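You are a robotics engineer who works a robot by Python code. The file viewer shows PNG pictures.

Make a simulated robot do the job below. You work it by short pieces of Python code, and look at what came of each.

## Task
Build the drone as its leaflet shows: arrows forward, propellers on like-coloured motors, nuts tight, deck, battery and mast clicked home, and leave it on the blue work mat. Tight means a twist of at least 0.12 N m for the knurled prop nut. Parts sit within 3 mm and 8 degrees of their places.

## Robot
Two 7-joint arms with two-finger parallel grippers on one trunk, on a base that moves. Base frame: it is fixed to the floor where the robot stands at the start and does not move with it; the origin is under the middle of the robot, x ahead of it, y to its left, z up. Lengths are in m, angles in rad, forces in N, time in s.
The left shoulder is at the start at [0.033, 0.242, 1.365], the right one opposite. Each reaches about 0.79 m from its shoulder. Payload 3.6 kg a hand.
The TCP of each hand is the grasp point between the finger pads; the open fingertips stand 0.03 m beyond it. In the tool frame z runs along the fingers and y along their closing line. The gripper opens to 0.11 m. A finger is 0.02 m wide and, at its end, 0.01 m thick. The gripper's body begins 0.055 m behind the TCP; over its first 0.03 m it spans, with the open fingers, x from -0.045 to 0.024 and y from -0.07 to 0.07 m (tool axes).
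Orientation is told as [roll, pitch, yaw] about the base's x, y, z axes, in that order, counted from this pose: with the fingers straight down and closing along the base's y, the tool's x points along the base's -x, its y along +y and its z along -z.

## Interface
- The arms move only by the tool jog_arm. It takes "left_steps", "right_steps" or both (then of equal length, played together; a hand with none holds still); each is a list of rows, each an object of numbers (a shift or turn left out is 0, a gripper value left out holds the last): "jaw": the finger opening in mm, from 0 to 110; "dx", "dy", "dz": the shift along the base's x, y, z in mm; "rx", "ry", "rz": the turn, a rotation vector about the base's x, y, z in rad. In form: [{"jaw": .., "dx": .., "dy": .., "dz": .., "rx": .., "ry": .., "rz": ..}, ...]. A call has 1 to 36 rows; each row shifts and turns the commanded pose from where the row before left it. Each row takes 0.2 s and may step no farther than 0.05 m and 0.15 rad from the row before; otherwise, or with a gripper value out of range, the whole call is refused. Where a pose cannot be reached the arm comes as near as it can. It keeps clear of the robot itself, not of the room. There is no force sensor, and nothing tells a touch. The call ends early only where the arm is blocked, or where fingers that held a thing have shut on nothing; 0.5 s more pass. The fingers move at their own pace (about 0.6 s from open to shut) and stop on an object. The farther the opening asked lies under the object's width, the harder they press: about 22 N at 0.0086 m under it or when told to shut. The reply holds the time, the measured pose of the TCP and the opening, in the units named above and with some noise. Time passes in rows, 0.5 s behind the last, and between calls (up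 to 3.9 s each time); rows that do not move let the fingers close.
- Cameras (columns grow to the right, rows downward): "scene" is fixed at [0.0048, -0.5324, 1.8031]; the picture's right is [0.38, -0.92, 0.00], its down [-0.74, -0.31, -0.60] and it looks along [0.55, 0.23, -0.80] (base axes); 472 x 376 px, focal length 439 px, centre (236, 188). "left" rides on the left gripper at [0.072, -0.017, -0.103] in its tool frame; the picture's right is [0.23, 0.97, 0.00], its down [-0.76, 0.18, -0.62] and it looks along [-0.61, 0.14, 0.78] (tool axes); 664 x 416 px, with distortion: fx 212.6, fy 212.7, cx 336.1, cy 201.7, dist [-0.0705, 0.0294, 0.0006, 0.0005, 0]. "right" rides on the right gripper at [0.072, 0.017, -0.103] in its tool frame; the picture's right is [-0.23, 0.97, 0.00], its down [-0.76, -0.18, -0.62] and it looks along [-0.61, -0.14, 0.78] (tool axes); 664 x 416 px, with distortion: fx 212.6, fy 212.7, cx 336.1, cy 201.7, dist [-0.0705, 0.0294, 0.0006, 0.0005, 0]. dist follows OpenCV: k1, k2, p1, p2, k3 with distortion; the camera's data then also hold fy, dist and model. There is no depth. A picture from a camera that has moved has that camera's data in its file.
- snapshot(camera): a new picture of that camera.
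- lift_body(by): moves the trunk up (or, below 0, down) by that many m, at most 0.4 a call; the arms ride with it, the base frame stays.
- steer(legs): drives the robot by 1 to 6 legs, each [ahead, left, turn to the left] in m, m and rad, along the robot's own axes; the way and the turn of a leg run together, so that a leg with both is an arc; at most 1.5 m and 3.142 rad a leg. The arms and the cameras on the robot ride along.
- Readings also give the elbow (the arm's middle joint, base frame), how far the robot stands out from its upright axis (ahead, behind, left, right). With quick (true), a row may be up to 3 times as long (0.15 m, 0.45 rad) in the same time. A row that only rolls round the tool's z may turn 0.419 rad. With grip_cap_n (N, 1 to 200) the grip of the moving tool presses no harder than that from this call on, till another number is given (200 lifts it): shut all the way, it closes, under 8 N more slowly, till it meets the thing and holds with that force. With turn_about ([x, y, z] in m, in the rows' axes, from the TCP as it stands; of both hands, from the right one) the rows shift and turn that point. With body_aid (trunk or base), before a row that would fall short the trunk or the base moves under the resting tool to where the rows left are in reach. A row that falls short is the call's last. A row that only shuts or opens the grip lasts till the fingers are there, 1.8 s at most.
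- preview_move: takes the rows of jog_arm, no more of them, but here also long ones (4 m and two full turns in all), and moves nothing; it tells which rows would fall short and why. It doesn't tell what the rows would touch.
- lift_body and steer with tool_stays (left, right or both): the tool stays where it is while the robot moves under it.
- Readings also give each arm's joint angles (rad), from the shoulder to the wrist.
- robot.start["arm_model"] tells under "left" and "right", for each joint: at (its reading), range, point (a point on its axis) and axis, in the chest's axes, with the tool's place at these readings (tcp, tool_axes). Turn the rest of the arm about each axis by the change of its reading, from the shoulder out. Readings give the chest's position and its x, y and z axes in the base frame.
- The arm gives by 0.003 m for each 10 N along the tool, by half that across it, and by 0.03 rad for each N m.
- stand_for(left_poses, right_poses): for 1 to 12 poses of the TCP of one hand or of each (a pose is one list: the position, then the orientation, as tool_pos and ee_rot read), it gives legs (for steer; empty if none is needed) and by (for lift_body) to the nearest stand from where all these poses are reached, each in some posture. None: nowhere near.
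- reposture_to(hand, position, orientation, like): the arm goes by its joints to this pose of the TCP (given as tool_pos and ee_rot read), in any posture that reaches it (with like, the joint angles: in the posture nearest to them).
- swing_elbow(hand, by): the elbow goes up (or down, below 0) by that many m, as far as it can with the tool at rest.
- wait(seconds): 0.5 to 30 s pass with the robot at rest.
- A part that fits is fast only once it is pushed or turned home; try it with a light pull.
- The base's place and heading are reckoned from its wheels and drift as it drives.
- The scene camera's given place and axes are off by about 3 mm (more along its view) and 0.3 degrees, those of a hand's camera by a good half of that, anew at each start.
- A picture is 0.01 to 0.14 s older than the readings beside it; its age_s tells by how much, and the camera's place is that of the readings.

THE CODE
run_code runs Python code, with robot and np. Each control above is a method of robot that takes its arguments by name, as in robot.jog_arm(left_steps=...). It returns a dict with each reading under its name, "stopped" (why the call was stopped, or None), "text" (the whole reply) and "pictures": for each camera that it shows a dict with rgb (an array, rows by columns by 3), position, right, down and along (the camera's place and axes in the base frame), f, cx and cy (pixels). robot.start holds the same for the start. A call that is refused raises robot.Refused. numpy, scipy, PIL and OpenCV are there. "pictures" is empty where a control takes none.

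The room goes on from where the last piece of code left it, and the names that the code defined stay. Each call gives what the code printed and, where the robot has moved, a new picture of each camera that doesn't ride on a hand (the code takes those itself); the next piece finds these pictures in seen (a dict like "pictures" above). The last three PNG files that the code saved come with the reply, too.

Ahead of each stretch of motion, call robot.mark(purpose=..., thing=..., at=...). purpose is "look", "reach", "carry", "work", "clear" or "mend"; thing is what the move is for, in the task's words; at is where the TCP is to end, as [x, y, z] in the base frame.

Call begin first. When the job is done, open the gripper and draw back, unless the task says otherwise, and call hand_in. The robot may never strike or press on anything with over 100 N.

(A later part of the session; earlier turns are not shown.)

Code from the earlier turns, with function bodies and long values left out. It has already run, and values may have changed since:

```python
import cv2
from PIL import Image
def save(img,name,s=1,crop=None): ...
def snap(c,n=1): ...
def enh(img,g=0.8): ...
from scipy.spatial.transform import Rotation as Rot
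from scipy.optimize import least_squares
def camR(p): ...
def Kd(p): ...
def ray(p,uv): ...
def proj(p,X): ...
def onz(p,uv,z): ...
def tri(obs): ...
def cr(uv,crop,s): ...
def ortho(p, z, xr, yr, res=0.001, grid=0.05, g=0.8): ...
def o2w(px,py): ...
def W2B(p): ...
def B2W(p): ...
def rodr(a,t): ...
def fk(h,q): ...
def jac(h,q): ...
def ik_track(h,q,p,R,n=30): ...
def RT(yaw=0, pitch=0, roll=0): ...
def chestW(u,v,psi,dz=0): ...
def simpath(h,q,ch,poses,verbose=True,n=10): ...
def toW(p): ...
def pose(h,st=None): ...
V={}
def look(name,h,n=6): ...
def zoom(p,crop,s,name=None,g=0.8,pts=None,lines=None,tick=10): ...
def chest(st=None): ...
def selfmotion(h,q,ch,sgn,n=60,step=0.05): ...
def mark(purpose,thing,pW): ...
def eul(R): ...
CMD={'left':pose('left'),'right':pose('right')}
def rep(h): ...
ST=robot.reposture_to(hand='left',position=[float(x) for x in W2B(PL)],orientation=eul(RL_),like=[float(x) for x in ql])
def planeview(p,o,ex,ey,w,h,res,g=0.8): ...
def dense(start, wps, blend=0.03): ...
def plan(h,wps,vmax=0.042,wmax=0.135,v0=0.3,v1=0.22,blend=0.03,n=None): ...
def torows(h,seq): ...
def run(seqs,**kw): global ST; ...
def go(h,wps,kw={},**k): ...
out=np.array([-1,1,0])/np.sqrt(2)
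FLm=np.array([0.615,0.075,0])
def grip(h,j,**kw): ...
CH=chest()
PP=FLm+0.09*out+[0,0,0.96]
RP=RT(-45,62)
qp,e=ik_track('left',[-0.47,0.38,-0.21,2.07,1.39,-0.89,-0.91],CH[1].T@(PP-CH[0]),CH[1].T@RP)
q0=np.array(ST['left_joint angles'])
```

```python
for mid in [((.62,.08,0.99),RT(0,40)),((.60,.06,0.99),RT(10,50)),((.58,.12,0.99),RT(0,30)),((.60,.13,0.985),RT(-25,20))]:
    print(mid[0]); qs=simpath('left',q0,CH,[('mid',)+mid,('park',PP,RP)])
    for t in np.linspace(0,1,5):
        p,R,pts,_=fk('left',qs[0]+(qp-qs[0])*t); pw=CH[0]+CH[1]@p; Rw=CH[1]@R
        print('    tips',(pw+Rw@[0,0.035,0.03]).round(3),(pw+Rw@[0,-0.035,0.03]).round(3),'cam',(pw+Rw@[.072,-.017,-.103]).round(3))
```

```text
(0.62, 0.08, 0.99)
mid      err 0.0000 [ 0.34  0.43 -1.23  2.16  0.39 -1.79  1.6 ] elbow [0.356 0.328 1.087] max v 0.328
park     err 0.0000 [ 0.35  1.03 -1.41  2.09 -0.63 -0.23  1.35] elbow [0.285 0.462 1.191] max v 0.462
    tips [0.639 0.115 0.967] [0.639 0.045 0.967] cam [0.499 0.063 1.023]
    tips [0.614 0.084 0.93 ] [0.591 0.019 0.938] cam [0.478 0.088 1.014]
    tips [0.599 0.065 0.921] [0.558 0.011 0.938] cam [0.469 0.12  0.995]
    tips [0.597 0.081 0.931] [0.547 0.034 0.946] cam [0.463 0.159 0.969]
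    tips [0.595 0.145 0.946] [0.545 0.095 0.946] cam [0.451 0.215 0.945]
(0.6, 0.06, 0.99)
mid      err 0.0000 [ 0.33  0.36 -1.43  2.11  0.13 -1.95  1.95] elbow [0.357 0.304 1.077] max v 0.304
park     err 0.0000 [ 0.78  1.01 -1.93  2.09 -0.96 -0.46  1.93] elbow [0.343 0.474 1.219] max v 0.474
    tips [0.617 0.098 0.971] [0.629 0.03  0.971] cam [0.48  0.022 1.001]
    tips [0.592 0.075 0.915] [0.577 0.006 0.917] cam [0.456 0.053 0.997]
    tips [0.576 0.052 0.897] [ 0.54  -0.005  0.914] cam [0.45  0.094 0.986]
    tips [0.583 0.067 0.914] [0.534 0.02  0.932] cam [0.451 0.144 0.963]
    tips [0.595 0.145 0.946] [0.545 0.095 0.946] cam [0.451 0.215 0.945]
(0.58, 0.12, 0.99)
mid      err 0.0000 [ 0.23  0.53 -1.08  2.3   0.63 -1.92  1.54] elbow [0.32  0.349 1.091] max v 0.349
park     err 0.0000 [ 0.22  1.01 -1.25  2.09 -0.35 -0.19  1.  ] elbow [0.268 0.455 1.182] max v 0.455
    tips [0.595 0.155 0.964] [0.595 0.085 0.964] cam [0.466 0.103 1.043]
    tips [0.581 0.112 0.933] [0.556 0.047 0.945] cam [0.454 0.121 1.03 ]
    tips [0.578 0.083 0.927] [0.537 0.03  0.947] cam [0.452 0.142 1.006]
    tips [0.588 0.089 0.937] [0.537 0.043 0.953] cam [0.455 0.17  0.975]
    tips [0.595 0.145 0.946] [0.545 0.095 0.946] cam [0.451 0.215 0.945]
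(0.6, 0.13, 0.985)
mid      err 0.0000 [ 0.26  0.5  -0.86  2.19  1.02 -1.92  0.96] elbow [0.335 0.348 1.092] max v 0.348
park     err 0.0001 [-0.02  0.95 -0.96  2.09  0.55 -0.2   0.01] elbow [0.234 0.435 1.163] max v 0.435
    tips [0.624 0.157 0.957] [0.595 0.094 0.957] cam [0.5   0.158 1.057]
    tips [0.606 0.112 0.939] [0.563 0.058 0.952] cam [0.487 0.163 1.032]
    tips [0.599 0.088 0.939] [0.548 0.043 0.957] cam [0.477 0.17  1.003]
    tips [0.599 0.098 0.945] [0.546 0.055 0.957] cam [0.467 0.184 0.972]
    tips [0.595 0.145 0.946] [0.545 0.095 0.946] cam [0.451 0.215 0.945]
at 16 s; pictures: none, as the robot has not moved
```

```python
res=[]
for u_ in [0.60,0.64,0.67]:
  for v_ in [0.15,0.19]:
    for yaw_,pit_ in [(-45,0),(-45,15),(-60,25),(-75,35),(-80,50)]:
        mid=((u_,v_,0.99),RT(yaw_,pit_))
        qm=simpath('left',q0,CH,[('mid',)+mid],verbose=False,n=5)[0]
        ev=-9;cl=9;dev=0
        for t in np.linspace(0,1,11):
            p,R,pts,_=fk('left',qm+(qp-qm)*t); pw=CH[0]+CH[1]@p; Rw=CH[1]@R
            ev=max(ev,(CH[0]+CH[1]@pts[3])[1]); dev=max(dev,np.linalg.norm(pw-(np.array(mid[0])*(1-t)+PP*t)))
            for s_ in [-.042,.042]:
                tp=pw+Rw@[0,s_,0.025]
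                for ob in [(0.615,0.075),(0.785,0.075),(0.66,0.012)]:
                    cl=min(cl,np.hypot(np.linalg.norm(tp[:2]-ob),max(tp[2]-0.92,0)))
        print(u_,v_,yaw_,pit_,'elbow %.3f clear %.3f dev %.3f'%(ev,cl,dev),qm.round(2))
```

```text
0.6 0.15 -45 0 elbow 0.307 clear 0.034 dev 0.075 [ 0.34  0.32 -0.75  2.03  1.6  -2.67  0.99]
0.6 0.15 -45 15 elbow 0.349 clear 0.038 dev 0.050 [ 0.27  0.49 -0.74  2.15  1.28 -2.06  0.6 ]
0.6 0.15 -60 25 elbow 0.373 clear 0.053 dev 0.038 [ 0.23  0.59 -0.69  2.14  1.31 -1.75  0.13]
0.6 0.15 -75 35 elbow 0.379 clear 0.061 dev 0.029 [ 0.2   0.61 -0.6   2.05  1.53 -1.61 -0.32]
0.6 0.15 -80 50 elbow 0.385 clear 0.065 dev 0.021 [ 0.16  0.64 -0.54  1.92  1.79 -1.44 -0.71]
0.6 0.19 -45 0 elbow 0.325 clear 0.041 dev 0.071 [ 0.31  0.39 -0.65  2.05  1.6  -2.63  0.87]
0.6 0.19 -45 15 elbow 0.367 clear 0.055 dev 0.046 [ 0.23  0.56 -0.63  2.15  1.32 -2.02  0.49]
0.6 0.19 -60 25 elbow 0.388 clear 0.068 dev 0.033 [ 0.18  0.65 -0.57  2.12  1.39 -1.73  0.02]
0.6 0.19 -75 35 elbow 0.391 clear 0.072 dev 0.026 [ 0.17  0.66 -0.49  2.01  1.62 -1.64 -0.42]
0.6 0.19 -80 50 elbow 0.394 clear 0.074 dev 0.021 [ 0.13  0.67 -0.44  1.87  1.9  -1.52 -0.78]
0.64 0.15 -45 0 elbow 0.299 clear 0.016 dev 0.073 [ 0.44  0.27 -0.75  1.88  1.56 -2.58  0.89]
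0.64 0.15 -45 15 elbow 0.338 clear 0.036 dev 0.050 [ 0.36  0.42 -0.74  2.01  1.3  -2.05  0.55]
0.64 0.15 -60 25 elbow 0.359 clear 0.053 dev 0.037 [ 0.33  0.51 -0.69  2.01  1.35 -1.77  0.1 ]
0.64 0.15 -75 35 elbow 0.365 clear 0.057 dev 0.029 [ 0.31  0.53 -0.61  1.91  1.56 -1.66 -0.35]
0.64 0.15 -80 50 elbow 0.369 clear 0.057 dev 0.022 [ 0.27  0.55 -0.54  1.78  1.81 -1.52 -0.71]
0.64 0.19 -45 0 elbow 0.319 clear 0.030 dev 0.070 [ 0.41  0.34 -0.67  1.9   1.56 -2.56  0.78]
0.64 0.19 -45 15 elbow 0.356 clear 0.052 dev 0.047 [ 0.33  0.49 -0.64  2.01  1.34 -2.03  0.45]
0.64 0.19 -60 25 elbow 0.375 clear 0.062 dev 0.035 [ 0.29  0.57 -0.59  1.99  1.41 -1.77 -0.  ]
0.64 0.19 -75 35 elbow 0.377 clear 0.064 dev 0.028 [ 0.28  0.57 -0.51  1.88  1.64 -1.7  -0.43]
0.64 0.19 -80 50 elbow 0.379 clear 0.064 dev 0.024 [ 0.25  0.58 -0.46  1.73  1.91 -1.59 -0.77]
0.67 0.15 -45 0 elbow 0.292 clear 0.011 dev 0.072 [ 0.51  0.23 -0.76  1.76  1.51 -2.51  0.8 ]
0.67 0.15 -45 15 elbow 0.330 clear 0.037 dev 0.050 [ 0.43  0.38 -0.74  1.9   1.3  -2.03  0.5 ]
0.67 0.15 -60 25 elbow 0.350 clear 0.041 dev 0.037 [ 0.4   0.45 -0.69  1.9   1.36 -1.78  0.06]
0.67 0.15 -75 35 elbow 0.354 clear 0.043 dev 0.030 [ 0.38  0.47 -0.61  1.8   1.57 -1.69 -0.37]
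0.67 0.15 -80 50 elbow 0.357 clear 0.043 dev 0.024 [ 0.34  0.48 -0.54  1.67  1.82 -1.56 -0.72]
0.67 0.19 -45 0 elbow 0.313 clear 0.030 dev 0.070 [ 0.49  0.3  -0.68  1.78  1.52 -2.49  0.7 ]
0.67 0.19 -45 15 elbow 0.348 clear 0.044 dev 0.048 [ 0.41  0.44 -0.65  1.9   1.34 -2.01  0.41]
0.67 0.19 -60 25 elbow 0.365 clear 0.048 dev 0.036 [ 0.37  0.51 -0.6   1.88  1.43 -1.78 -0.03]
0.67 0.19 -75 35 elbow 0.367 clear 0.051 dev 0.030 [ 0.36  0.51 -0.53  1.77  1.65 -1.72 -0.45]
0.67 0.19 -80 50 elbow 0.368 clear 0.051 dev 0.027 [ 0.34  0.52 -0.47  1.62  1.91 -1.64 -0.78]
at 16 s; pictures: none, as the robot has not moved
```

```python
FC0,e=tri([(V['L8'],cr((213,322),(0,0),2)),(V['R8'],(355.5,198.3))]); print(FC0,e)
wl=[((0.61,0.19,0.997),RT(-45,5),70)]; wr=[((FC0[0],FC0[1],0.965),RT(90),44)]
n=max(len(plan('left',wl)),len(plan('right',wr)))
mark('reach','flight controller board',(FC0[0],FC0[1],0.90))
run({'left':plan('left',wl,n=n),'right':plan('right',wr,n=n)})
look('L9','left',10); look('R9','right',10)
save(enh(V['R9']['rgb']),'b.png',2)
CH=chest(); q0=np.array(ST['left_joint angles'])
for t in np.linspace(0,1,7):
    p,R,pts,_=fk('left',q0+(qp-q0)*t); pw=CH[0]+CH[1]@p; Rw=CH[1]@R
    print('    tips',(pw+Rw@[0,0.04,0.03]).round(3),(pw+Rw@[0,-0.04,0.03]).round(3),'cam',(pw+Rw@[.072,-.017,-.103]).round(3))
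```

```text
[ 0.8036 -0.2555  0.8742] [-0.1393  0.8675 -0.0015 -1.3279]
13 rows left t=18.6 stop None p [0.6103 0.1912 0.997 ] err mm [0.3 1.2 0. ] rot err mrad [-1.9  5.1 -3.9] w 0.0695
   q [0.372, 0.485, -0.712, 2.068, 1.534, -2.368, 0.752] elbow [0.368 0.355 1.104] chest z 1.3662
13 rows right t=18.6 stop None p [ 0.8048 -0.2521  0.9654] err mm [1.2 3.4 0.4] rot err mrad [-3.   3.   0.4] w 0.0441
   q [0.307, 0.471, -0.192, 1.676, 2.794, 2.342, 1.183] elbow [ 0.546 -0.373  1.104] chest z 1.3662
    tips [0.64  0.218 0.968] [0.584 0.161 0.968] cam [0.542 0.236 1.095]
    tips [0.618 0.169 0.945] [0.557 0.119 0.959] cam [0.524 0.226 1.064]
    tips [0.604 0.13  0.936] [0.541 0.086 0.958] cam [0.507 0.214 1.034]
    tips [0.6   0.106 0.936] [0.535 0.065 0.959] cam [0.493 0.204 1.007]
    tips [0.601 0.1   0.941] [0.536 0.058 0.959] cam [0.48  0.199 0.983]
    tips [0.603 0.115 0.945] [0.54  0.067 0.955] cam [0.467 0.201 0.962]
    tips [0.599 0.148 0.946] [0.542 0.092 0.946] cam [0.451 0.215 0.945]
at 19 s; pictures: scene, b.png
```

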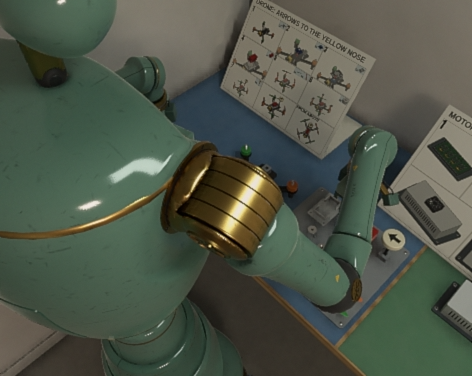

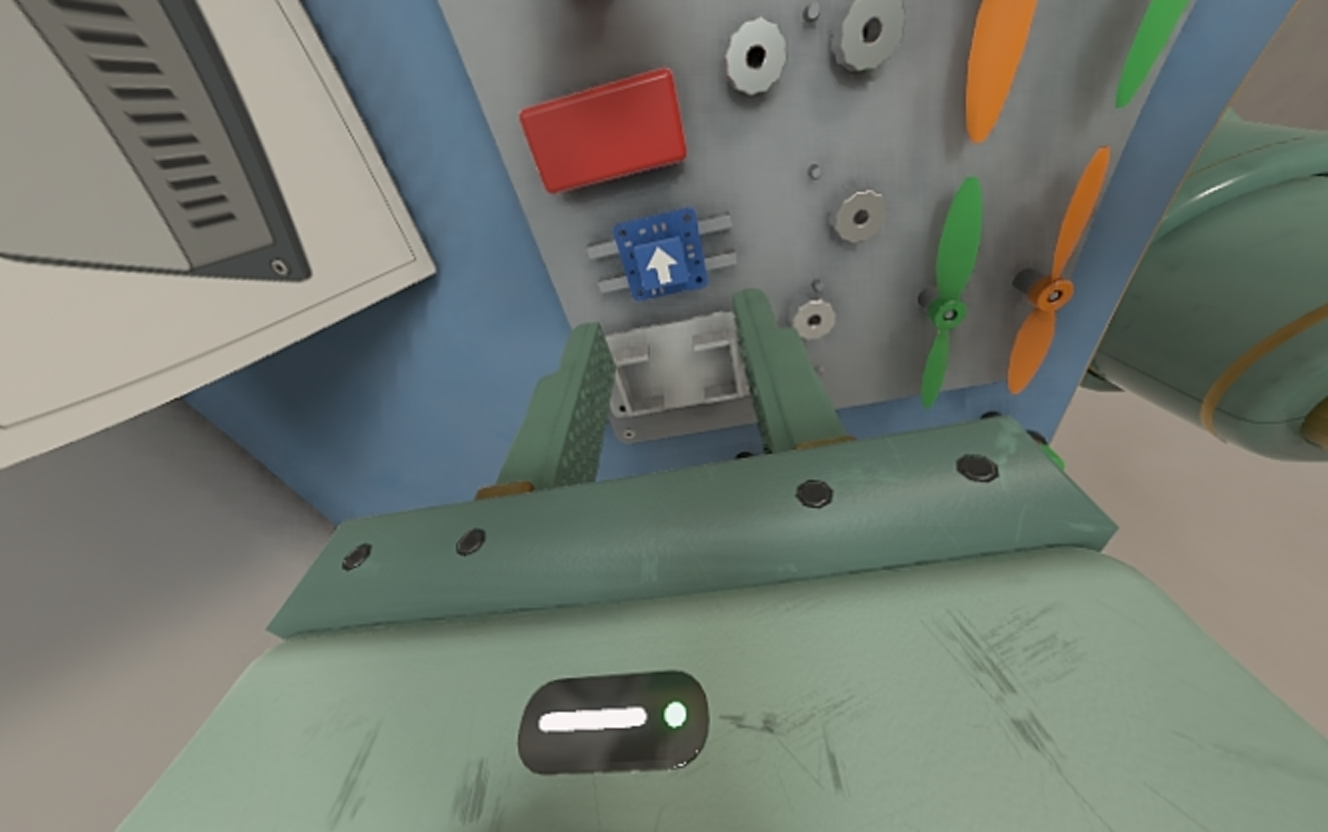

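```python
PP=FLm+0.105*out+[0,0,0.965]
qp,e=ik_track('left',qp,CH[1].T@(PP-CH[0]),CH[1].T@RP)
mark('clear','drone frame',PP)
ST=robot.reposture_to(hand='left',position=[float(x) for x in W2B(PP)],orientation=eul(RP),like=[float(x) for x in qp])
CMD['left']=(PP.copy(),RP.copy()); rep('left'); rep('right')
look('L10','left',10); look('R10','right',10)
save(enh(V['L10']['rgb'])[::-1,::-1],'a.png',2)
zoom('R10',(285,85,425,225),8,'b.png',0.7)
zoom('L6',(0,120,170,265),7,'c.png',0.7)
for n in ['R9','R10']: p=V[n]; print(p['position'],p['tcp'])
```

```text
left t=20.8 stop None p [0.5415 0.1482 0.9647] err mm [ 0.8 -1.  -0.3] rot err mrad [ 4.5 -0.1  4.7] w 0.0695
   q [-0.504, 0.457, -0.201, 2.128, 1.405, -0.848, -0.883] elbow [0.137 0.3   1.107] chest z 1.3656
right t=20.8 stop None p [ 0.8047 -0.2522  0.9654] err mm [1.1 3.3 0.4] rot err mrad [-3.   1.  -1.6] w 0.0441
   q [0.309, 0.473, -0.192, 1.677, 2.794, 2.344, 1.187] elbow [ 0.55  -0.368  1.101] chest z 1.3656
[ 0.788  -0.3264  1.0679] [ 0.8048 -0.2521  0.9654]
[ 0.7878 -0.3266  1.068 ] [ 0.8047 -0.2522  0.9654]
at 21 s; pictures: scene, a.png, b.png, c.png
```

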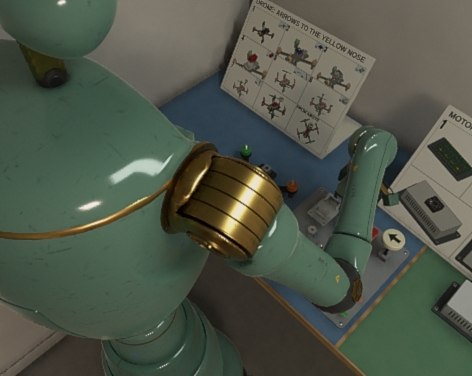

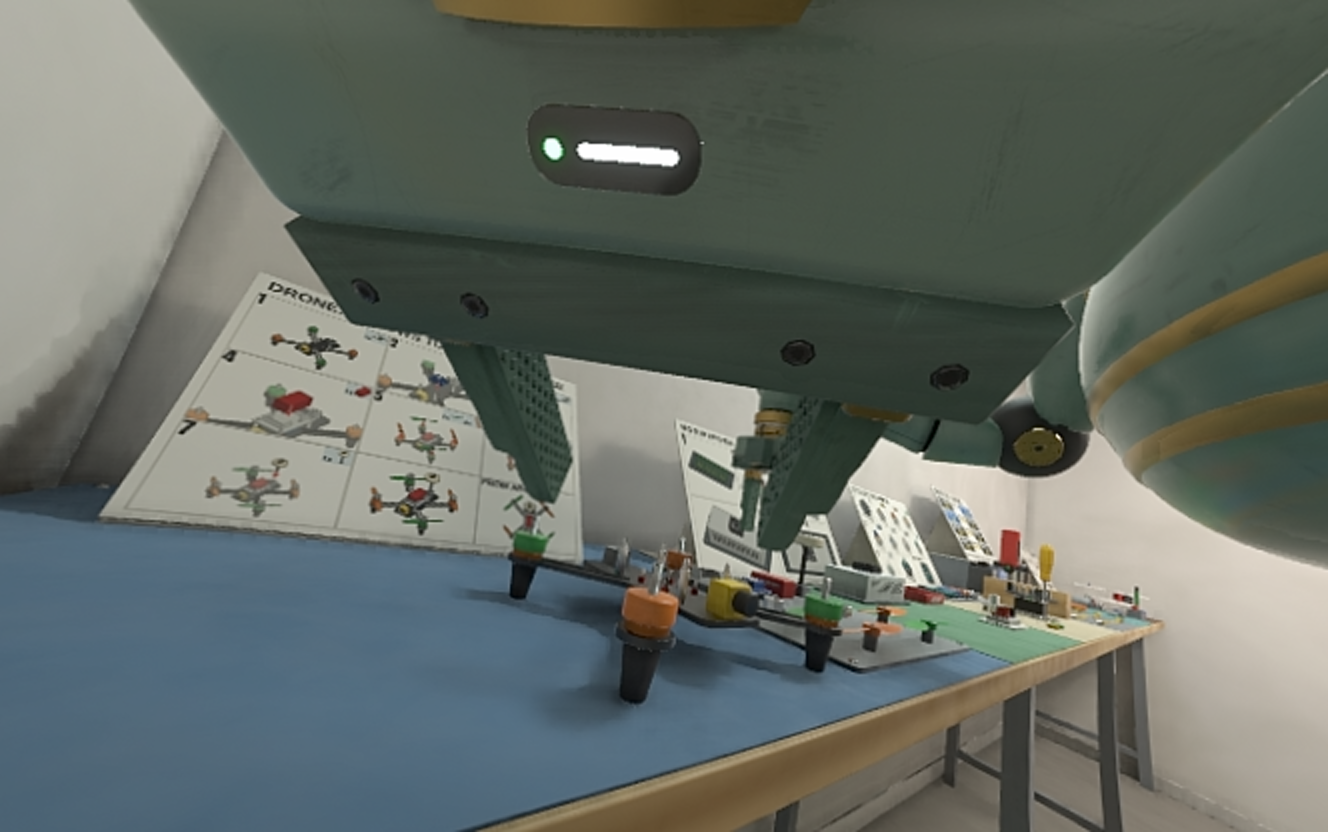

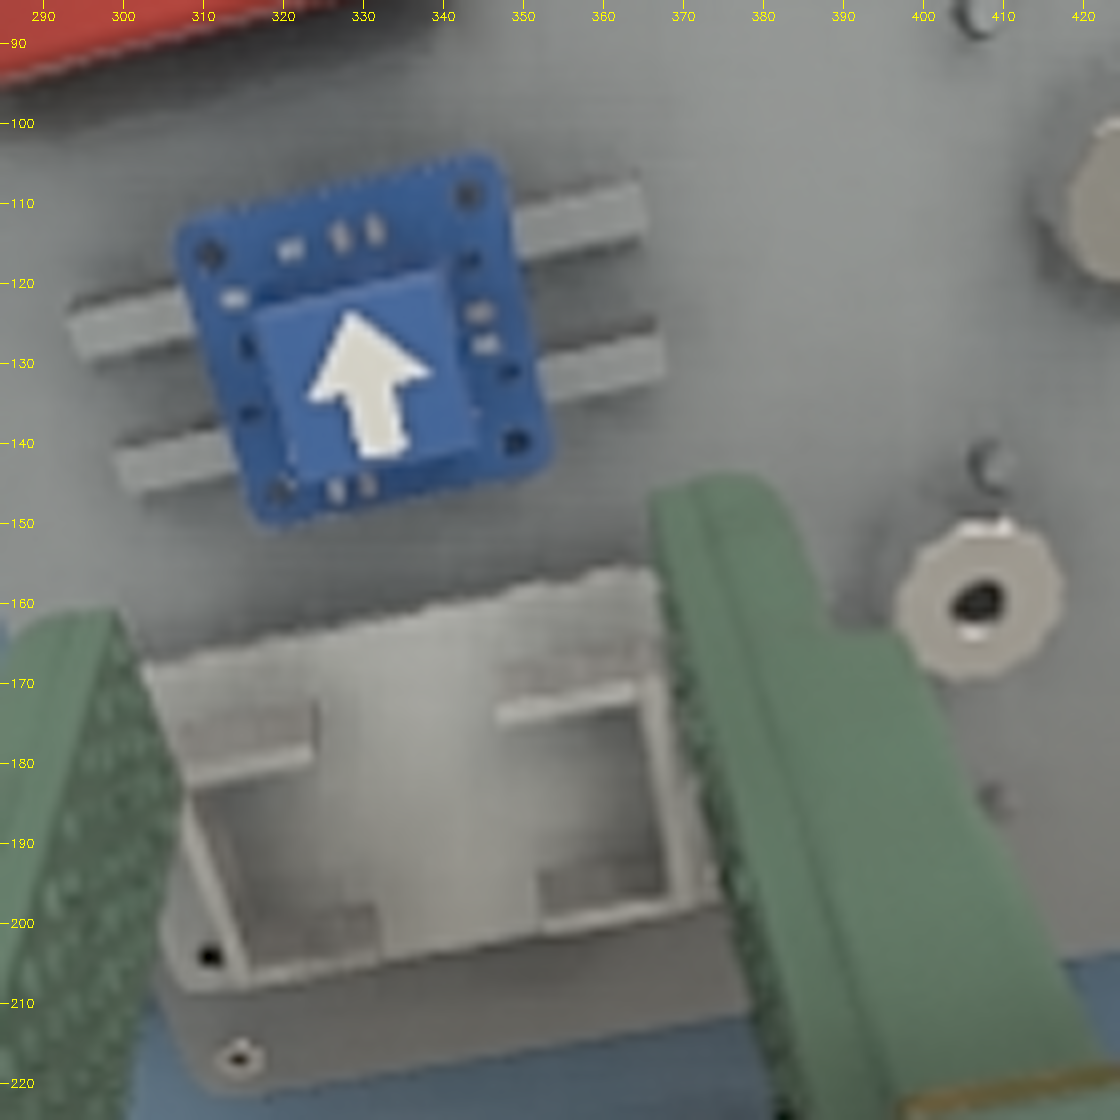

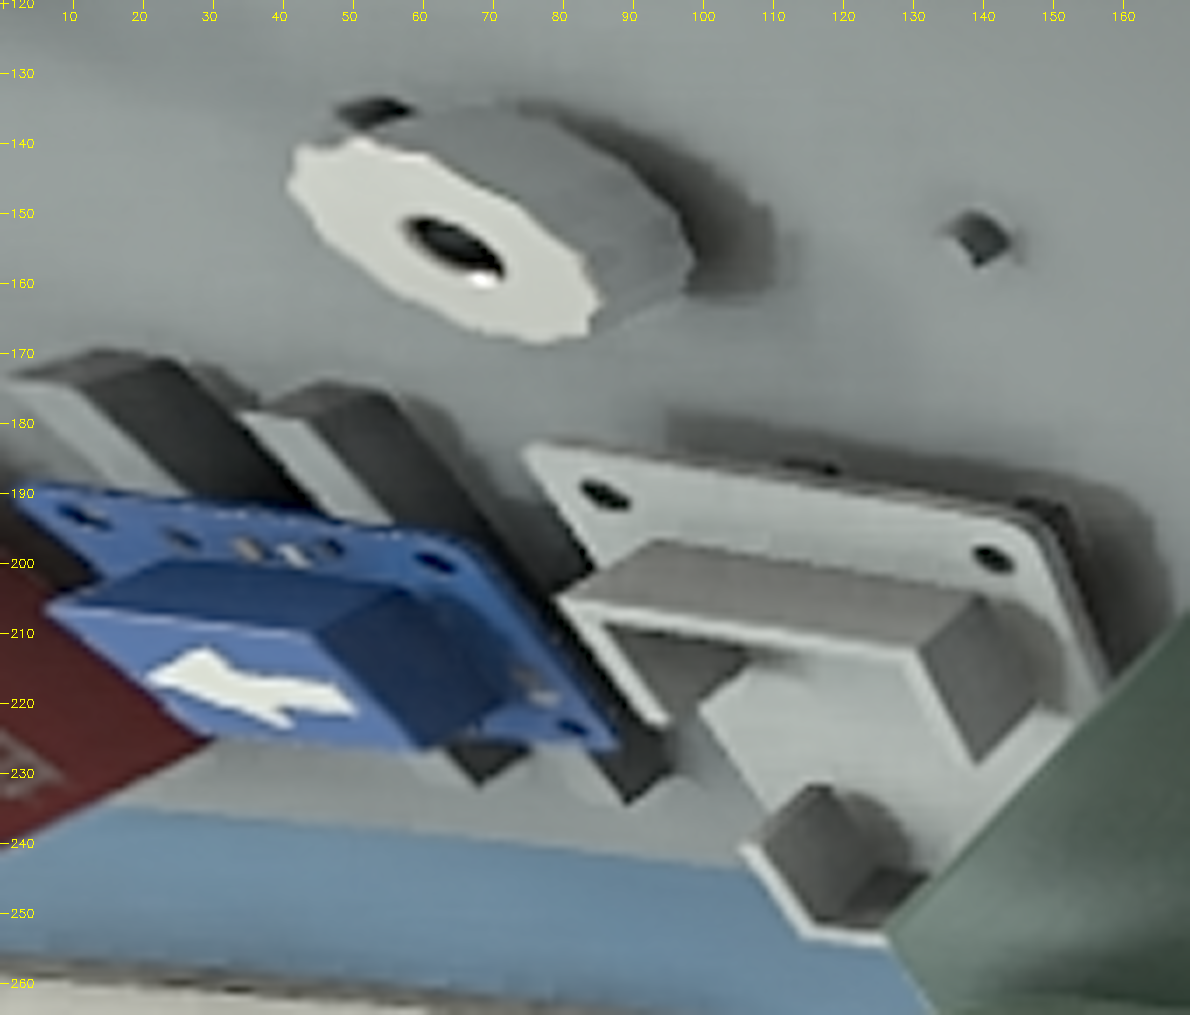

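```python
from scipy.ndimage import map_coordinates, gaussian_filter
HE0={}
for h in ['left','right']:
    vs=[p for p in V.values() if p.get('hand')==h]
    HE0[h]=(np.array([0.072,-0.017 if h=='left' else 0.017,-0.103]),Rot.from_matrix(np.array([p['Rt'].T@camR(p) for p in vs])).mean().as_matrix())
    print(h,np.mean([p['Rt'].T@(p['position']-p['tcp']) for p in vs],0)); print(HE0[h][1].T)
HE=dict(HE0)
def setpose(p,t,R): p['position']=np.array(t); p['right'],p['down'],p['along']=R.T.copy()
def toolcam(p):
    q=dict(p); setpose(q,*HE[p['hand']]); return q
def boxpts(x,y,z,n=4): return np.array([(a,b,c) for a in np.linspace(*x,n) for b in np.linspace(*y,n) for c in np.linspace(*z,n)])
def gmask(p):
    q=toolcam(p); m=np.zeros(p['rgb'].shape[:2],np.uint8); w=p['width']/2
    bs=[boxpts((-.045,.0245),(-.07,.07),(-.085,-.054))]
    for s in [-1,1]:
        bs+=[boxpts((-.0105,.0105),(s*w,s*(w+.0105)),(0.0,.03)),boxpts((-.0105,.0105),(s*w,s*(w+.017)),(-.055,.009))]
    for b in bs: cv2.fillConvexPoly(m,cv2.convexHull(np.round(proj(q,b)).astype(np.int32)),1)
    hull={'right':[(135,315),(555,262),(664,370),(664,416),(55,416)],'left':[(125,255),(523,300),(602,416),(0,416),(0,378)]}[p['hand']]
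    cv2.fillPoly(m,[np.array(hull,np.int32)],1)
    return cv2.dilate(m,np.ones((5,5),np.uint8))
for p in V.values():
    if 'hand' in p and 'given' not in p: p['given']=(np.array(p['position']),camR(p))
def circ(r,n=32):
    a=np.arange(n)*2*np.pi/n; N=np.c_[np.cos(a),np.sin(a),0*a]; return N*r,N
def rect(a,b,n=8,m=0.8):
    s=np.linspace(-m,m,n); o=np.ones(n); z=0*o
    P=np.r_[np.c_[a*o,b*s,z],np.c_[-a*s,b*o,z],np.c_[-a*o,-b*s,z],np.c_[a*s,-b*o,z]]
    N=np.r_[np.c_[o,z,z],np.c_[z,o,z],np.c_[-o,z,z],np.c_[z,-o,z]]; return P,N
def cat(*c): return np.concatenate([a[0] for a in c]),np.concatenate([a[1] for a in c])
def Rz(deg): return Rot.from_euler('z',deg,degrees=True).as_matrix()
def prep(p):
    if 'spl' not in p:
        from scipy.ndimage import spline_filter
        p['spl']=[spline_filter(gaussian_filter(np.asarray(p['rgb'][...,k],float),0.5),3) for k in range(3)]
        p['mask']=gmask(p)
def samp(p,uv):
    return np.stack([map_coordinates(c,[uv[...,1],uv[...,0]],order=3,prefilter=False,mode='nearest') for c in p['spl']],-1)
def contour2d(p,P,N,T=None):
    T=np.cross([0,0,1.],N) if T is None else T
    uv=proj(p,P); t=proj(p,P+1e-4*T)-uv; n=np.c_[t[:,1],-t[:,0]]; n/=np.linalg.norm(n,axis=1)[:,None]+1e-12
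    n*=np.sign(np.sum(n*(proj(p,P+1e-4*N)-uv),1))[:,None]
    H,W_=p['rgb'].shape[:2]; c=(P-p['position'])@camR(p)
    ok=(uv[:,0]>2)&(uv[:,0]<W_-3)&(uv[:,1]>2)&(uv[:,1]<H-3)&(c[:,2]>0.02)
    ii=np.clip(np.round(np.nan_to_num(uv)),0,[W_-1,H-1]).astype(int); ok&=p['mask'][ii[:,1],ii[:,0]]==0
    return uv,n,ok
def gradn(p,uv,n,col):
    g=samp(p,uv-0.5*n)-samp(p,uv+0.5*n)   # inside minus outside
    return np.linalg.norm(g,axis=-1) if col is None else np.maximum(g@(np.array(col)/np.linalg.norm(col)),0)
def edges(p,uv,n,col=None,rng=1.3):
    s=np.arange(-rng,rng+1e-6,0.1); g=gradn(p,uv[:,None]+s[None,:,None]*n[:,None],n[:,None],col)
    k=g.argmax(1); good=(k>0)&(k<len(s)-1); k=np.clip(k,1,len(s)-2); i=np.arange(len(k))
    a,b,c=g[i,k-1],g[i,k],g[i,k+1]; d=s[k]+0.1*np.clip(0.5*(a-c)/np.minimum(a-2*b+c,-1e-9),-1,1)
    return d,np.where(good,b,0)
def measure(p,X,shape,col=None,yaw=0,search=3,minvis=0.7):
    prep(p); P=X+shape[0]@Rz(yaw).T; N=shape[1]@Rz(yaw).T
    uv,n,ok=contour2d(p,P,N)
    if ok.mean()<minvis: return None
    uv,n=uv[ok],n[ok]
    g=np.arange(-search,search+.01,0.5); D=np.array([(a,b) for a in g for b in g])
    sc=np.sqrt(gradn(p,uv[None]+D[:,None],n[None],col)).mean(1); d=D[sc.argmax()]; x=np.r_[d,0]
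    A=np.c_[n,np.ones(len(n))]
    for it in range(3):
        e,st=edges(p,uv+x[:2],n,col); y=e+n@x[:2]; w0=np.minimum(st/25,1)
        for k in range(4):
            w=w0/(1+((y-A@x)/0.35)**2); x=np.linalg.solve((A.T*w)@A+np.diag([1e-3,1e-3,1.5]),(A.T*w)@y+1e-3*np.r_[d,0])
    return proj(p,X)+x[:2],w.sum()/len(ok),x[2]
DARK=(-1,-1,-1)
F={}  # landmarks: X, shape, colour
def addF(n,X,shape,col=None): F[n]=dict(X=np.array(X,float),shape=shape,col=col,yaw=0)
z8=lambda x,y:cr((x,y),(285,85),8); z7=lambda x,y:cr((x,y),(0,120),7); h2=lambda x,y:cr((x,y),(0,0),2); r8=lambda x,y:cr((x,y),(260,130),8)
for n,obs in {'fcH1':[('R10',z8(467,193)),('L6',z7(84,517))],'fcH2':[('R10',z8(516,441)),('L6',z7(433,561))],
 'blk1':[('R10',z8(441,268)),('L6',z7(48,607))],'blk2':[('R10',z8(475,445)),('L6',z7(316,633))],'blk3':[('R10',z8(299,482)),('L6',z7(424,748))],
 'dH1':[('R1',r8(959,411)),('L6',z7(605,495))],'dH2':[('R1',r8(1143,421)),('L6',z7(992,559))],'dH4':[('R10',z8(210,956)),('L8',h2(375,394))],
 'nutA':[('R10',h2(813,319)),('L8',h2(266,225)),('R1',h2(774,328))],'nutB':[('R10',h2(861,217)),('L8',h2(128,150)),('R1',h2(721,301))],
 'nutC':[('R10',h2(872,30)),('R1',h2(639,298))],'nutD':[('R10',h2(755,56)),('L1',h2(212,80)),('R1',h2(638,343))],
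 'pG1':[('R10',h2(950,315)),('L8',h2(203,76))],'pO1':[('R10',h2(1055,295)),('R1',h2(816,184))],'scRL':[('R10',h2(629,434)),('R1',r8(1176,665))],'scRR':[('L1',h2(124,158)),('L8',h2(3,328))]}.items():
    print(n,*tri([(V[a],b) for a,b in obs]))
```

```text
left [ 0.0732 -0.0179 -0.1033]
[[ 0.227   0.9739 -0.0003]
 [-0.761   0.1772 -0.624 ]
 [-0.6077  0.1419  0.7814]]
right [ 0.0727  0.0181 -0.1024]
[[-0.2279  0.9737 -0.0008]
 [-0.7613 -0.1787 -0.6233]
 [-0.607  -0.1415  0.782 ]]
fcH1 [ 0.7932 -0.274   0.8635] [ 0.3364 -0.2987  0.0922  0.3584]
fcH2 [ 0.7933 -0.2435  0.8635] [ 0.4912 -0.476   0.1653  0.543 ]
blk1 [ 0.7977 -0.2692  0.8736] [ 0.0958 -0.0894  0.0276  0.1059]
blk2 [ 0.798  -0.2479  0.8731] [ 0.3861 -0.3841  0.1291  0.4399]
blk3 [ 0.8194 -0.2485  0.8732] [ 0.6028 -0.6695  0.2465  0.7951]
dH1 [ 0.7733 -0.2146  0.866 ] [ 0.0785  0.4414 -0.0019 -0.2117]
dH2 [ 0.774  -0.1723  0.8658] [ 0.0121  0.0609 -0.0011 -0.0302]
dH4 [ 0.8533 -0.1748  0.864 ] [ 1.4791 -1.5618  0.4328  2.4926]
nutA [ 0.7375 -0.2092  0.8653] [ 1.3259 -0.3007  0.5306  1.1528 -0.9866 -0.0733]
nutB [ 0.7143 -0.2571  0.8658] [ 1.0672 -0.0159  0.3563  0.5952 -1.1274  0.1604]
nutC [ 0.713  -0.324   0.8658] [ 0.0648  0.4227 -1.2021 -0.1106]
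nutD [ 0.7559 -0.326   0.8656] [-0.0312  0.4913  0.1358 -0.3983 -1.2721  0.1998]
pG1 [ 0.6715 -0.2018  0.875 ] [ 0.6291 -0.3111  0.1306  0.3814]
pO1 [ 0.6214 -0.201   0.875 ] [-0.0481  0.5193 -0.6641 -0.3356]
scRL [ 0.863  -0.1386  0.8484] [ 0.0624 -0.2082  0.2029  0.2585]
scRR [ 0.8609 -0.4103  0.8466] [ 0.0485 -0.3278  0.0286  0.2627]
at 21 s; pictures: none, as the robot has not moved
```

```python
for n,X in {'nutA':(0.7375,-0.2092,0.8655),'nutB':(0.7143,-0.2571,0.8655),'nutC':(0.713,-0.324,0.8655),'nutD':(0.7559,-0.326,0.8655)}.items(): addF(n,X,cat(circ(0.0105,36),circ(0.003,16)))
for n,X in {'pG1':(0.6715,-0.2018,0.875),'pO1':(0.6214,-0.201,0.875),'pO2':(0.672,-0.342,0.875),'pG2':(0.622,-0.342,0.875)}.items(): addF(n,X,cat(circ(0.0078,24),circ(0.0033,24)))
for i,(a,b) in enumerate([(-1,-1),(-1,1),(1,1),(1,-1)]):
    addF('fcH%d'%i,(0.8086+a*.01525,-0.2588+b*.01525,0.8635),circ(0.0017,16),DARK)
    addF('dH%d'%i,(0.8137+a*.04,-0.194+b*.021,0.8655),circ(0.0023,16),DARK)
addF('fcBlk',(0.8086,-0.2588,0.8733),rect(0.0108,0.0108))
# drone landmarks, in the frame's own axes (z as on the mat)
D={}
def addD(n,X,shape,col=None): D[n]=dict(X=np.array(X,float),shape=shape,col=col,yaw=0)
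SG={'FR':(-1,-1),'FL':(-1,1),'RL':(1,1),'RR':(1,-1)}
for k,(a,b) in SG.items():
    addD('g'+k,(a*.01525,b*.01525,0.8875),circ(0.0033,20),(1,-.5,-.5))
    addD('b'+k,(a*.085,b*.085,0.9005),circ(0.0138,40))
    addD('s'+k,(a*.04,b*.021,0.910),circ(0.004,20),(1,1,1))
addD('sock',(0.078,0,0.9015),cat(rect(0.01,0.01,5,.7),rect(0.004,0.004,6,.6)))
DP={'A':np.array([0.7808,0.2561,-1.0]),'B':np.array([0.6990,-0.01,0.])}
def d2w(dp,X): return np.array(X)@Rz(dp[2]).T+[dp[0],dp[1],0]
def sheet(items,name,half=16,s=5,cols=8):
    tiles=[]
    for vn,fn,X,shape,yaw,uv in items:
        p=V[vn]; c=proj(p,X); sh=(uv-c) if uv is not None else 0; pts=proj(p,X+shape[0]@Rz(yaw).T)+sh; c=c+sh
        hf=max(7,np.abs(pts-c).max()*1.35); k=half*s/hf
        M=np.array([[k,0,half*s-k*c[0]],[0,k,half*s-k*c[1]]])
        t=np.ascontiguousarray(enh(cv2.warpAffine(np.asarray(p['rgb'],np.float32),M,(2*half*s,2*half*s),flags=cv2.INTER_CUBIC),0.7).astype(np.uint8))
        for q in pts@M[:,:2].T+M[:,2]: cv2.circle(t,tuple(int(round(a*8)) for a in q),7,(255,0,255),-1,cv2.LINE_AA,3)
        cv2.putText(t,vn+' '+fn,(2,11),0,0.4,(255,255,0),1); tiles.append(t)
    while len(tiles)%cols: tiles.append(np.zeros_like(tiles[0]))
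    Image.fromarray(np.vstack([np.hstack(tiles[i:i+cols]) for i in range(0,len(tiles),cols)])).save(name)
VD={'L1':'A','R1':'A','L3':'A','L4':'A','L7':'B','L8':'B','R8':'B','L9':'B','R10':'B'}
def observe(vn,search=3):
    o={}
    for fn,f in F.items():
        m=measure(V[vn],f['X'],f['shape'],f['col'],f['yaw'],search)
        if m is not None and m[1]>0.3: o[fn]=m
    dp=DP[VD[vn]]
    for fn,f in D.items():
        m=measure(V[vn],d2w(dp,f['X']),f['shape'],f['col'],dp[2],search)
        if m is not None and m[1]>0.3: o[fn]=m
    return o
OB={vn:observe(vn) for vn in VD}
def items(vns,which):
    it=[]
    for vn in vns:
        for fn,m in OB[vn].items():
            if fn in F and 'F' in which: it.append((vn,fn,F[fn]['X'],F[fn]['shape'],F[fn]['yaw'],m[0]))
            if fn in D and 'D' in which: it.append((vn,fn,d2w(DP[VD[vn]],D[fn]['X']),D[fn]['shape'],DP[VD[vn]][2],m[0]))
    return it
sheet(items(VD,'F'),'a.png',14,5,10); sheet(items(VD,'D'),'b.png',14,5,10)
```

```text
at 21 s; pictures: a.png, b.png
```

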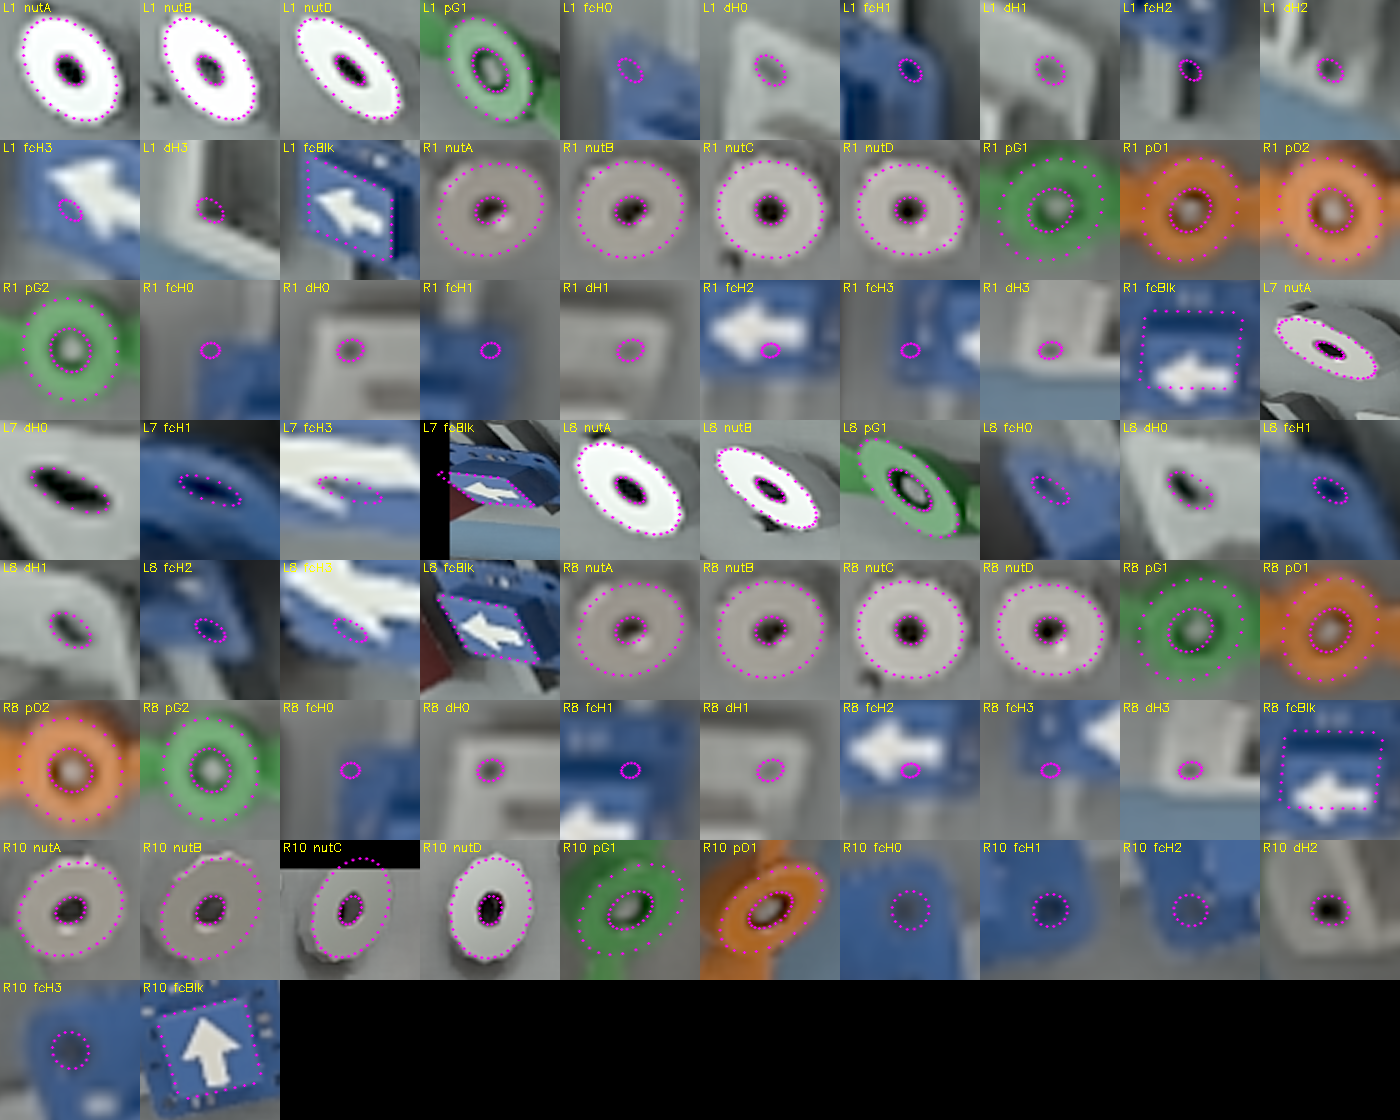

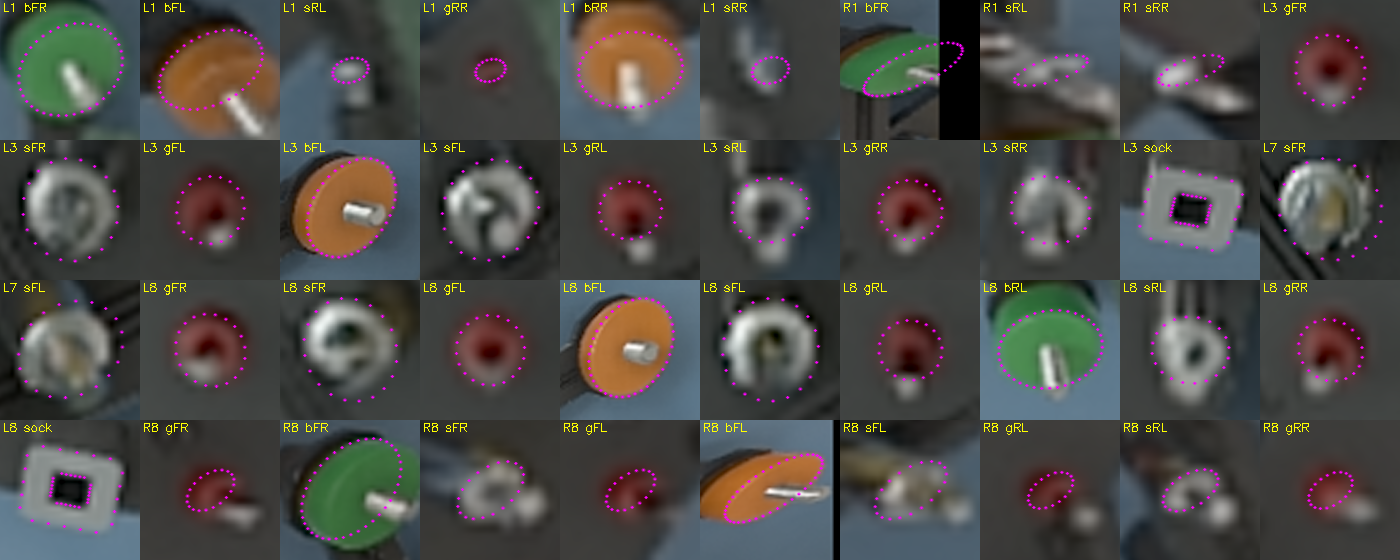

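```python
def cyl(r,h,n=40,fil=0.0,ns=4):
    def f(p,X,yaw):
        P,N=circ(r,n); d=(p['position']-X); vis=(N@d)>r
        T=np.cross([0,0,1.],N); P=P.copy(); P[vis,2]=-h
        if fil:
            for i in np.where(~vis)[0]:
                a=np.arctan2(r-N[i]@d,d[2]); P[i]=N[i]*(r-fil+fil*np.cos(a))+[0,0,-fil+fil*np.sin(a)]
        L=np.hypot(d[0],d[1])
        if L>r*1.5 and ns:
            for s in [-1,1]:
                a=np.arctan2(d[1],d[0])+s*np.arccos(r/L); nn=np.array([np.cos(a),np.sin(a),0])
                for z in np.linspace(-h,0,ns+2)[1:-1]:
                    P=np.r_[P,[nn*r+[0,0,z]]]; N=np.r_[N,[nn]]; T=np.r_[T,[[0,0,1.]]]
        return X+P,N,T
    return f
def inst(p,X,shape,yaw):
    if callable(shape): return shape(p,np.array(X),yaw)
    return X+shape[0]@Rz(yaw).T,shape[1]@Rz(yaw).T,None
def measure(p,X,shape,col=None,yaw=0,search=3,minvis=0.7):
    prep(p); uv,n,ok=contour2d(p,*inst(p,X,shape,yaw))
    if ok.mean()<minvis: return None
    uv,n=uv[ok],n[ok]
    g=np.arange(-search,search+.01,0.5); Dd=np.array([(a,b) for a in g for b in g])
    sc=np.sqrt(gradn(p,uv[None]+Dd[:,None],n[None],col)).mean(1); d=Dd[sc.argmax()]; x=np.r_[d,0]
    A=np.c_[n,np.ones(len(n))]
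    for it in range(3):
        e,st=edges(p,uv+x[:2],n,col); y=e+n@x[:2]; w0=np.minimum(st/15,1)
        for k in range(4):
            w=w0/(1+((y-A@x)/0.35)**2); x=np.linalg.solve((A.T*w)@A+np.diag([1e-3,1e-3,1.5]),(A.T*w)@y+1e-3*np.r_[d,0])
    return proj(p,X)+x[:2],w.sum()/len(ok),x[2]
def sheet(items,name,half=14,s=5,cols=10):
    tiles=[]
    for vn,fn,X,shape,yaw,uv in items:
        p=V[vn] if isinstance(vn,str) else vn; c=proj(p,X); sh=(uv-c) if uv is not None else 0; pts=proj(p,inst(p,X,shape,yaw)[0])+sh; c=pts.mean(0)
        hf=max(7,np.abs(pts-c).max()*1.35); k=half*s/hf
        M=np.array([[k,0,half*s-k*c[0]],[0,k,half*s-k*c[1]]])
        t=np.ascontiguousarray(enh(cv2.warpAffine(np.asarray(p['rgb'],np.float32),M,(2*half*s,2*half*s),flags=cv2.INTER_CUBIC),0.7).astype(np.uint8))
        for q in pts@M[:,:2].T+M[:,2]: cv2.circle(t,tuple(int(round(a*8)) for a in q),7,(255,0,255),-1,cv2.LINE_AA,3)
        cv2.putText(t,(vn if isinstance(vn,str) else '')+' '+fn,(2,11),0,0.4,(255,255,0),1); tiles.append(t)
    cols=min(cols,len(tiles))
    while len(tiles)%cols: tiles.append(np.zeros_like(tiles[0]))
    Image.fromarray(np.vstack([np.hstack(tiles[i:i+cols]) for i in range(0,len(tiles),cols)])).save(name)
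GREEN=(-.3,1,-.7); ORANGE=(1,0.1,-.8)
for k,(a,b) in SG.items():
    addD('g'+k,(a*.01525,b*.01525,0.8885),cyl(0.003,0.003,20,0,0),(1,-.5,-.5))
    addD('b'+k,(a*.085,b*.085,0.9005),cyl(0.014,0.011,40,0.001),GREEN if a*b>0 else ORANGE)
    addD('s'+k,(a*.04,b*.021,0.910),circ(0.0034,20),(1,1,1))
for n in ['pG1','pO1','pO2','pG2']: F[n]['shape']=cat(circ(0.008,24),circ(0.003,24))
VD.pop('L9')
def observe(vn,search=3,skip=()):
    o={}; p=V[vn]
    for fn,f in F.items():
        if fn in skip or f.get('gone'): continue
        m=measure(p,f['X'],f['shape'],f['col'],f['yaw'],search)
        if m is not None and m[1]>0.3: o[fn]=m
    dp=DP[VD[vn]]
    for fn,f in D.items():
        if fn in skip or f.get('gone'): continue
        X=d2w(dp,f['X']); d=p['position']-X
        if fn[0] in 'gs' and fn!='sock' and (np.linalg.norm(d)>0.27): continue
        m=measure(p,X,f['shape'],f['col'],dp[2],search)
        if m is not None and m[1]>0.3: o[fn]=m
    return o
SK={'L1':['fcH2','fcH3','dH3','dH2'],'R1':['fcH0','fcH1','fcH2','fcH3','fcBlk','dH2'],'L7':['fcH3'],'L8':['fcH3','dH3','dH2']}; SK['R8']=SK['R1']
OB={vn:observe(vn,5 if vn in('L4','L7') else 3,SK.get(vn,())) for vn in VD}
def unitproj(p,t,R,X):
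    q={k:p[k] for k in ('f','fy','cx','cy','dist')}; setpose(q,t,R); return proj(q,X)
DPAR=dict(arm=0.085,zb=0.9005,zg=0.8885,sx=0.04,sy=0.021,zs=0.910,kx=0.078,zk=0.9015)
def dmodel(d):
    o={'sock':np.array([d['kx'],0,d['zk']])}
    for k,(a,b) in SG.items():
        o['g'+k]=np.array([a*.01525,b*.01525,d['zg']]); o['b'+k]=np.array([a*d['arm'],b*d['arm'],d['zb']]); o['s'+k]=np.array([a*d['sx'],b*d['sy'],d['zs']])
    return o
HEC={'left':np.zeros(6),'right':np.zeros(6)}
SIG=lambda fn:0.3 if fn[0] in 'gs' and fn!='sock' else 0.2
def ba(verbose=True):
    vs=[v for v in OB if len(OB[v])>=2]; fs=list(F); dk=list(DPAR); ds=sorted(set(VD[v] for v in vs))
    def unpack(x):
        i=0; he={'left':x[0:6]*1e-3,'right':x[6:12]*1e-3}; i=12
        dv=x[i:i+6*len(vs)].reshape(-1,6)*1e-3; i+=6*len(vs)
        fx={f:F[f]['X']+x[i+3*k:i+3*k+3]*1e-3 for k,f in enumerate(fs)}; i+=3*len(fs)
        dpar={k:DPAR[k]+x[i+j]*1e-3 for j,k in enumerate(dk)}; i+=len(dk)
        dp={k:DP[k]+x[i+3*j:i+3*j+3]*[1e-3,1e-3,0.1] for j,k in enumerate(ds)}
        cams={}
        for v,d in zip(vs,dv):
            p=V[v]; t,R=p['given']; e=he[p['hand']]
            cams[v]=(t+p['Rt']@e[:3]+d[:3],Rot.from_rotvec(p['Rt']@e[3:]+d[3:]).as_matrix()@R)
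        return he,dv,fx,dpar,dp,cams
    def res(x,show=False):
        he,dv,fx,dpar,dp,cams=unpack(x); dm=dmodel(dpar); r=[]
        for v in vs:
            ns=list(OB[v]); X=np.array([fx[n] if n in fx else d2w(dp[VD[v]],dm[n]) for n in ns])
            e=unitproj(V[v],*cams[v],X)-np.array([OB[v][n][0] for n in ns])
            if show: print(v,'d',(dv[vs.index(v)]*1e3).round(1),'n',len(ns),'med %.2f'%np.median(np.linalg.norm(e,axis=1)),{n:round(float(np.linalg.norm(a)),1) for n,a in zip(ns,e) if np.linalg.norm(a)>0.5})
            e=e/np.array([SIG(n) for n in ns])[:,None]; r.append((e/(1+(e**2).sum(1,keepdims=True)/4)**0.4).ravel())
        r.append((dv/[.0011,.0011,.0009,.0012,.0012,.0012]).ravel())
        for h in he: r.append(he[h]/[.002,.002,.002,.003,.003,.003])
        for grp in (['nutA','nutB','nutC','nutD'],['pG1','pO1','pO2','pG2'],['fcH%d'%i for i in range(4)],['dH%d'%i for i in range(4)]):
            z=np.array([fx[n][2] for n in grp]); r.append((z-z.mean())/0.0001)
        for g in ('fcH','dH'): r.append((fx[g+'0']+fx[g+'2']-fx[g+'1']-fx[g+'3'])/0.0001)
        r.append(x[12+6*len(vs):]/50)
        return np.concatenate(r)
    s=least_squares(res,np.zeros(12+6*len(vs)+3*len(fs)+len(dk)+3*len(ds)),max_nfev=15)
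    he,dv,fx,dpar,dp,cams=unpack(s.x)
    if verbose: res(s.x,True)
    for f in fs: F[f]['X']=fx[f]
    DPAR.update(dpar); DP.update(dp); HEC.update(he)
    for k,X in dmodel(DPAR).items(): D[k]['X']=X
    for v in vs: setpose(V[v],*cams[v])
    if verbose: print({h:(he[h]*1e3).round(2) for h in he}); print({k:round(float(v),4) for k,v in DPAR.items()}); print(DP); print({f:F[f]['X'] for f in F})
import time; t0=time.time()
ba(False)
OB={vn:observe(vn,1.5,SK.get(vn,())) for vn in VD}
ba(); print(time.time()-t0)
sheet(items(VD,'F'),'a.png',14,5,10); sheet(items(VD,'D'),'b.png',14,5,10)
```

```text
L1 d [-0.5 -0.1 -0.2 -0.3  0.3 -0.2] n 12 med 0.17 {'fcH0': 0.6}
R1 d [-0.   0.   0.3 -0.1 -0.2  0.2] n 11 med 0.13 {}
L3 d [ 0.6  0.4 -0.9  0.2  0.2 -0.5] n 10 med 0.19 {}
L4 d [-0.4 -0.1  0.1  0.  -0.1  0.5] n 5 med 0.16 {}
L7 d [ 0.1 -0.1 -0.4  0.5  0.1 -0.7] n 8 med 0.13 {}
L8 d [ 0.5  0.2  1.6 -0.4 -0.7  0.8] n 19 med 0.17 {'gFR': 0.7}
R8 d [ 0.4 -0.8 -0.2 -0.1 -0.2  0.5] n 13 med 0.08 {}
R10 d [-0.7  0.4 -0.4 -0.   0.1 -0.5] n 10 med 0.07 {'pG1': 1.2}
{'left': array([-1.27,  1.27, -1.43, -1.56, -0.82,  0.92]), 'right': array([-2.  , -0.13,  1.44,  0.68, -1.68, -1.31])}
{'arm': 0.085, 'zb': 0.9021, 'zg': 0.8895, 'sx': 0.0389, 'sy': 0.0214, 'zs': 0.9083, 'kx': 0.0786, 'zk': 0.8998}
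{'A': array([ 0.7835,  0.2578, -1.1981]), 'B': array([ 0.7018, -0.0105, -0.3682])}
{'nutA': array([ 0.7388, -0.2078,  0.8681]), 'nutB': array([ 0.7162, -0.2557,  0.868 ]), 'nutC': array([ 0.7145, -0.3213,  0.868 ]), 'nutD': array([ 0.7562, -0.3229,  0.8681]), 'pG1': array([ 0.674 , -0.2016,  0.8765]), 'pO1': array([ 0.6233, -0.2006,  0.8765]), 'pO2': array([ 0.6722, -0.3418,  0.8765]), 'pG2': array([ 0.6229, -0.3411,  0.8765]), 'fcH0': array([ 0.7927, -0.2712,  0.8638]), 'dH0': array([ 0.7754, -0.2143,  0.8652]), 'fcH1': array([ 0.7933, -0.2409,  0.8638]), 'dH1': array([ 0.776 , -0.1715,  0.8653]), 'fcH2': array([ 0.824 , -0.2413,  0.8638]), 'dH2': array([ 0.8548, -0.1723,  0.8653]), 'fcH3': array([ 0.8235, -0.2716,  0.8638]), 'dH3': array([ 0.8542, -0.2151,  0.8652]), 'fcBlk': array([ 0.8081, -0.2565,  0.874 ])}
4.046456575393677
at 21 s; pictures: a.png, b.png
```

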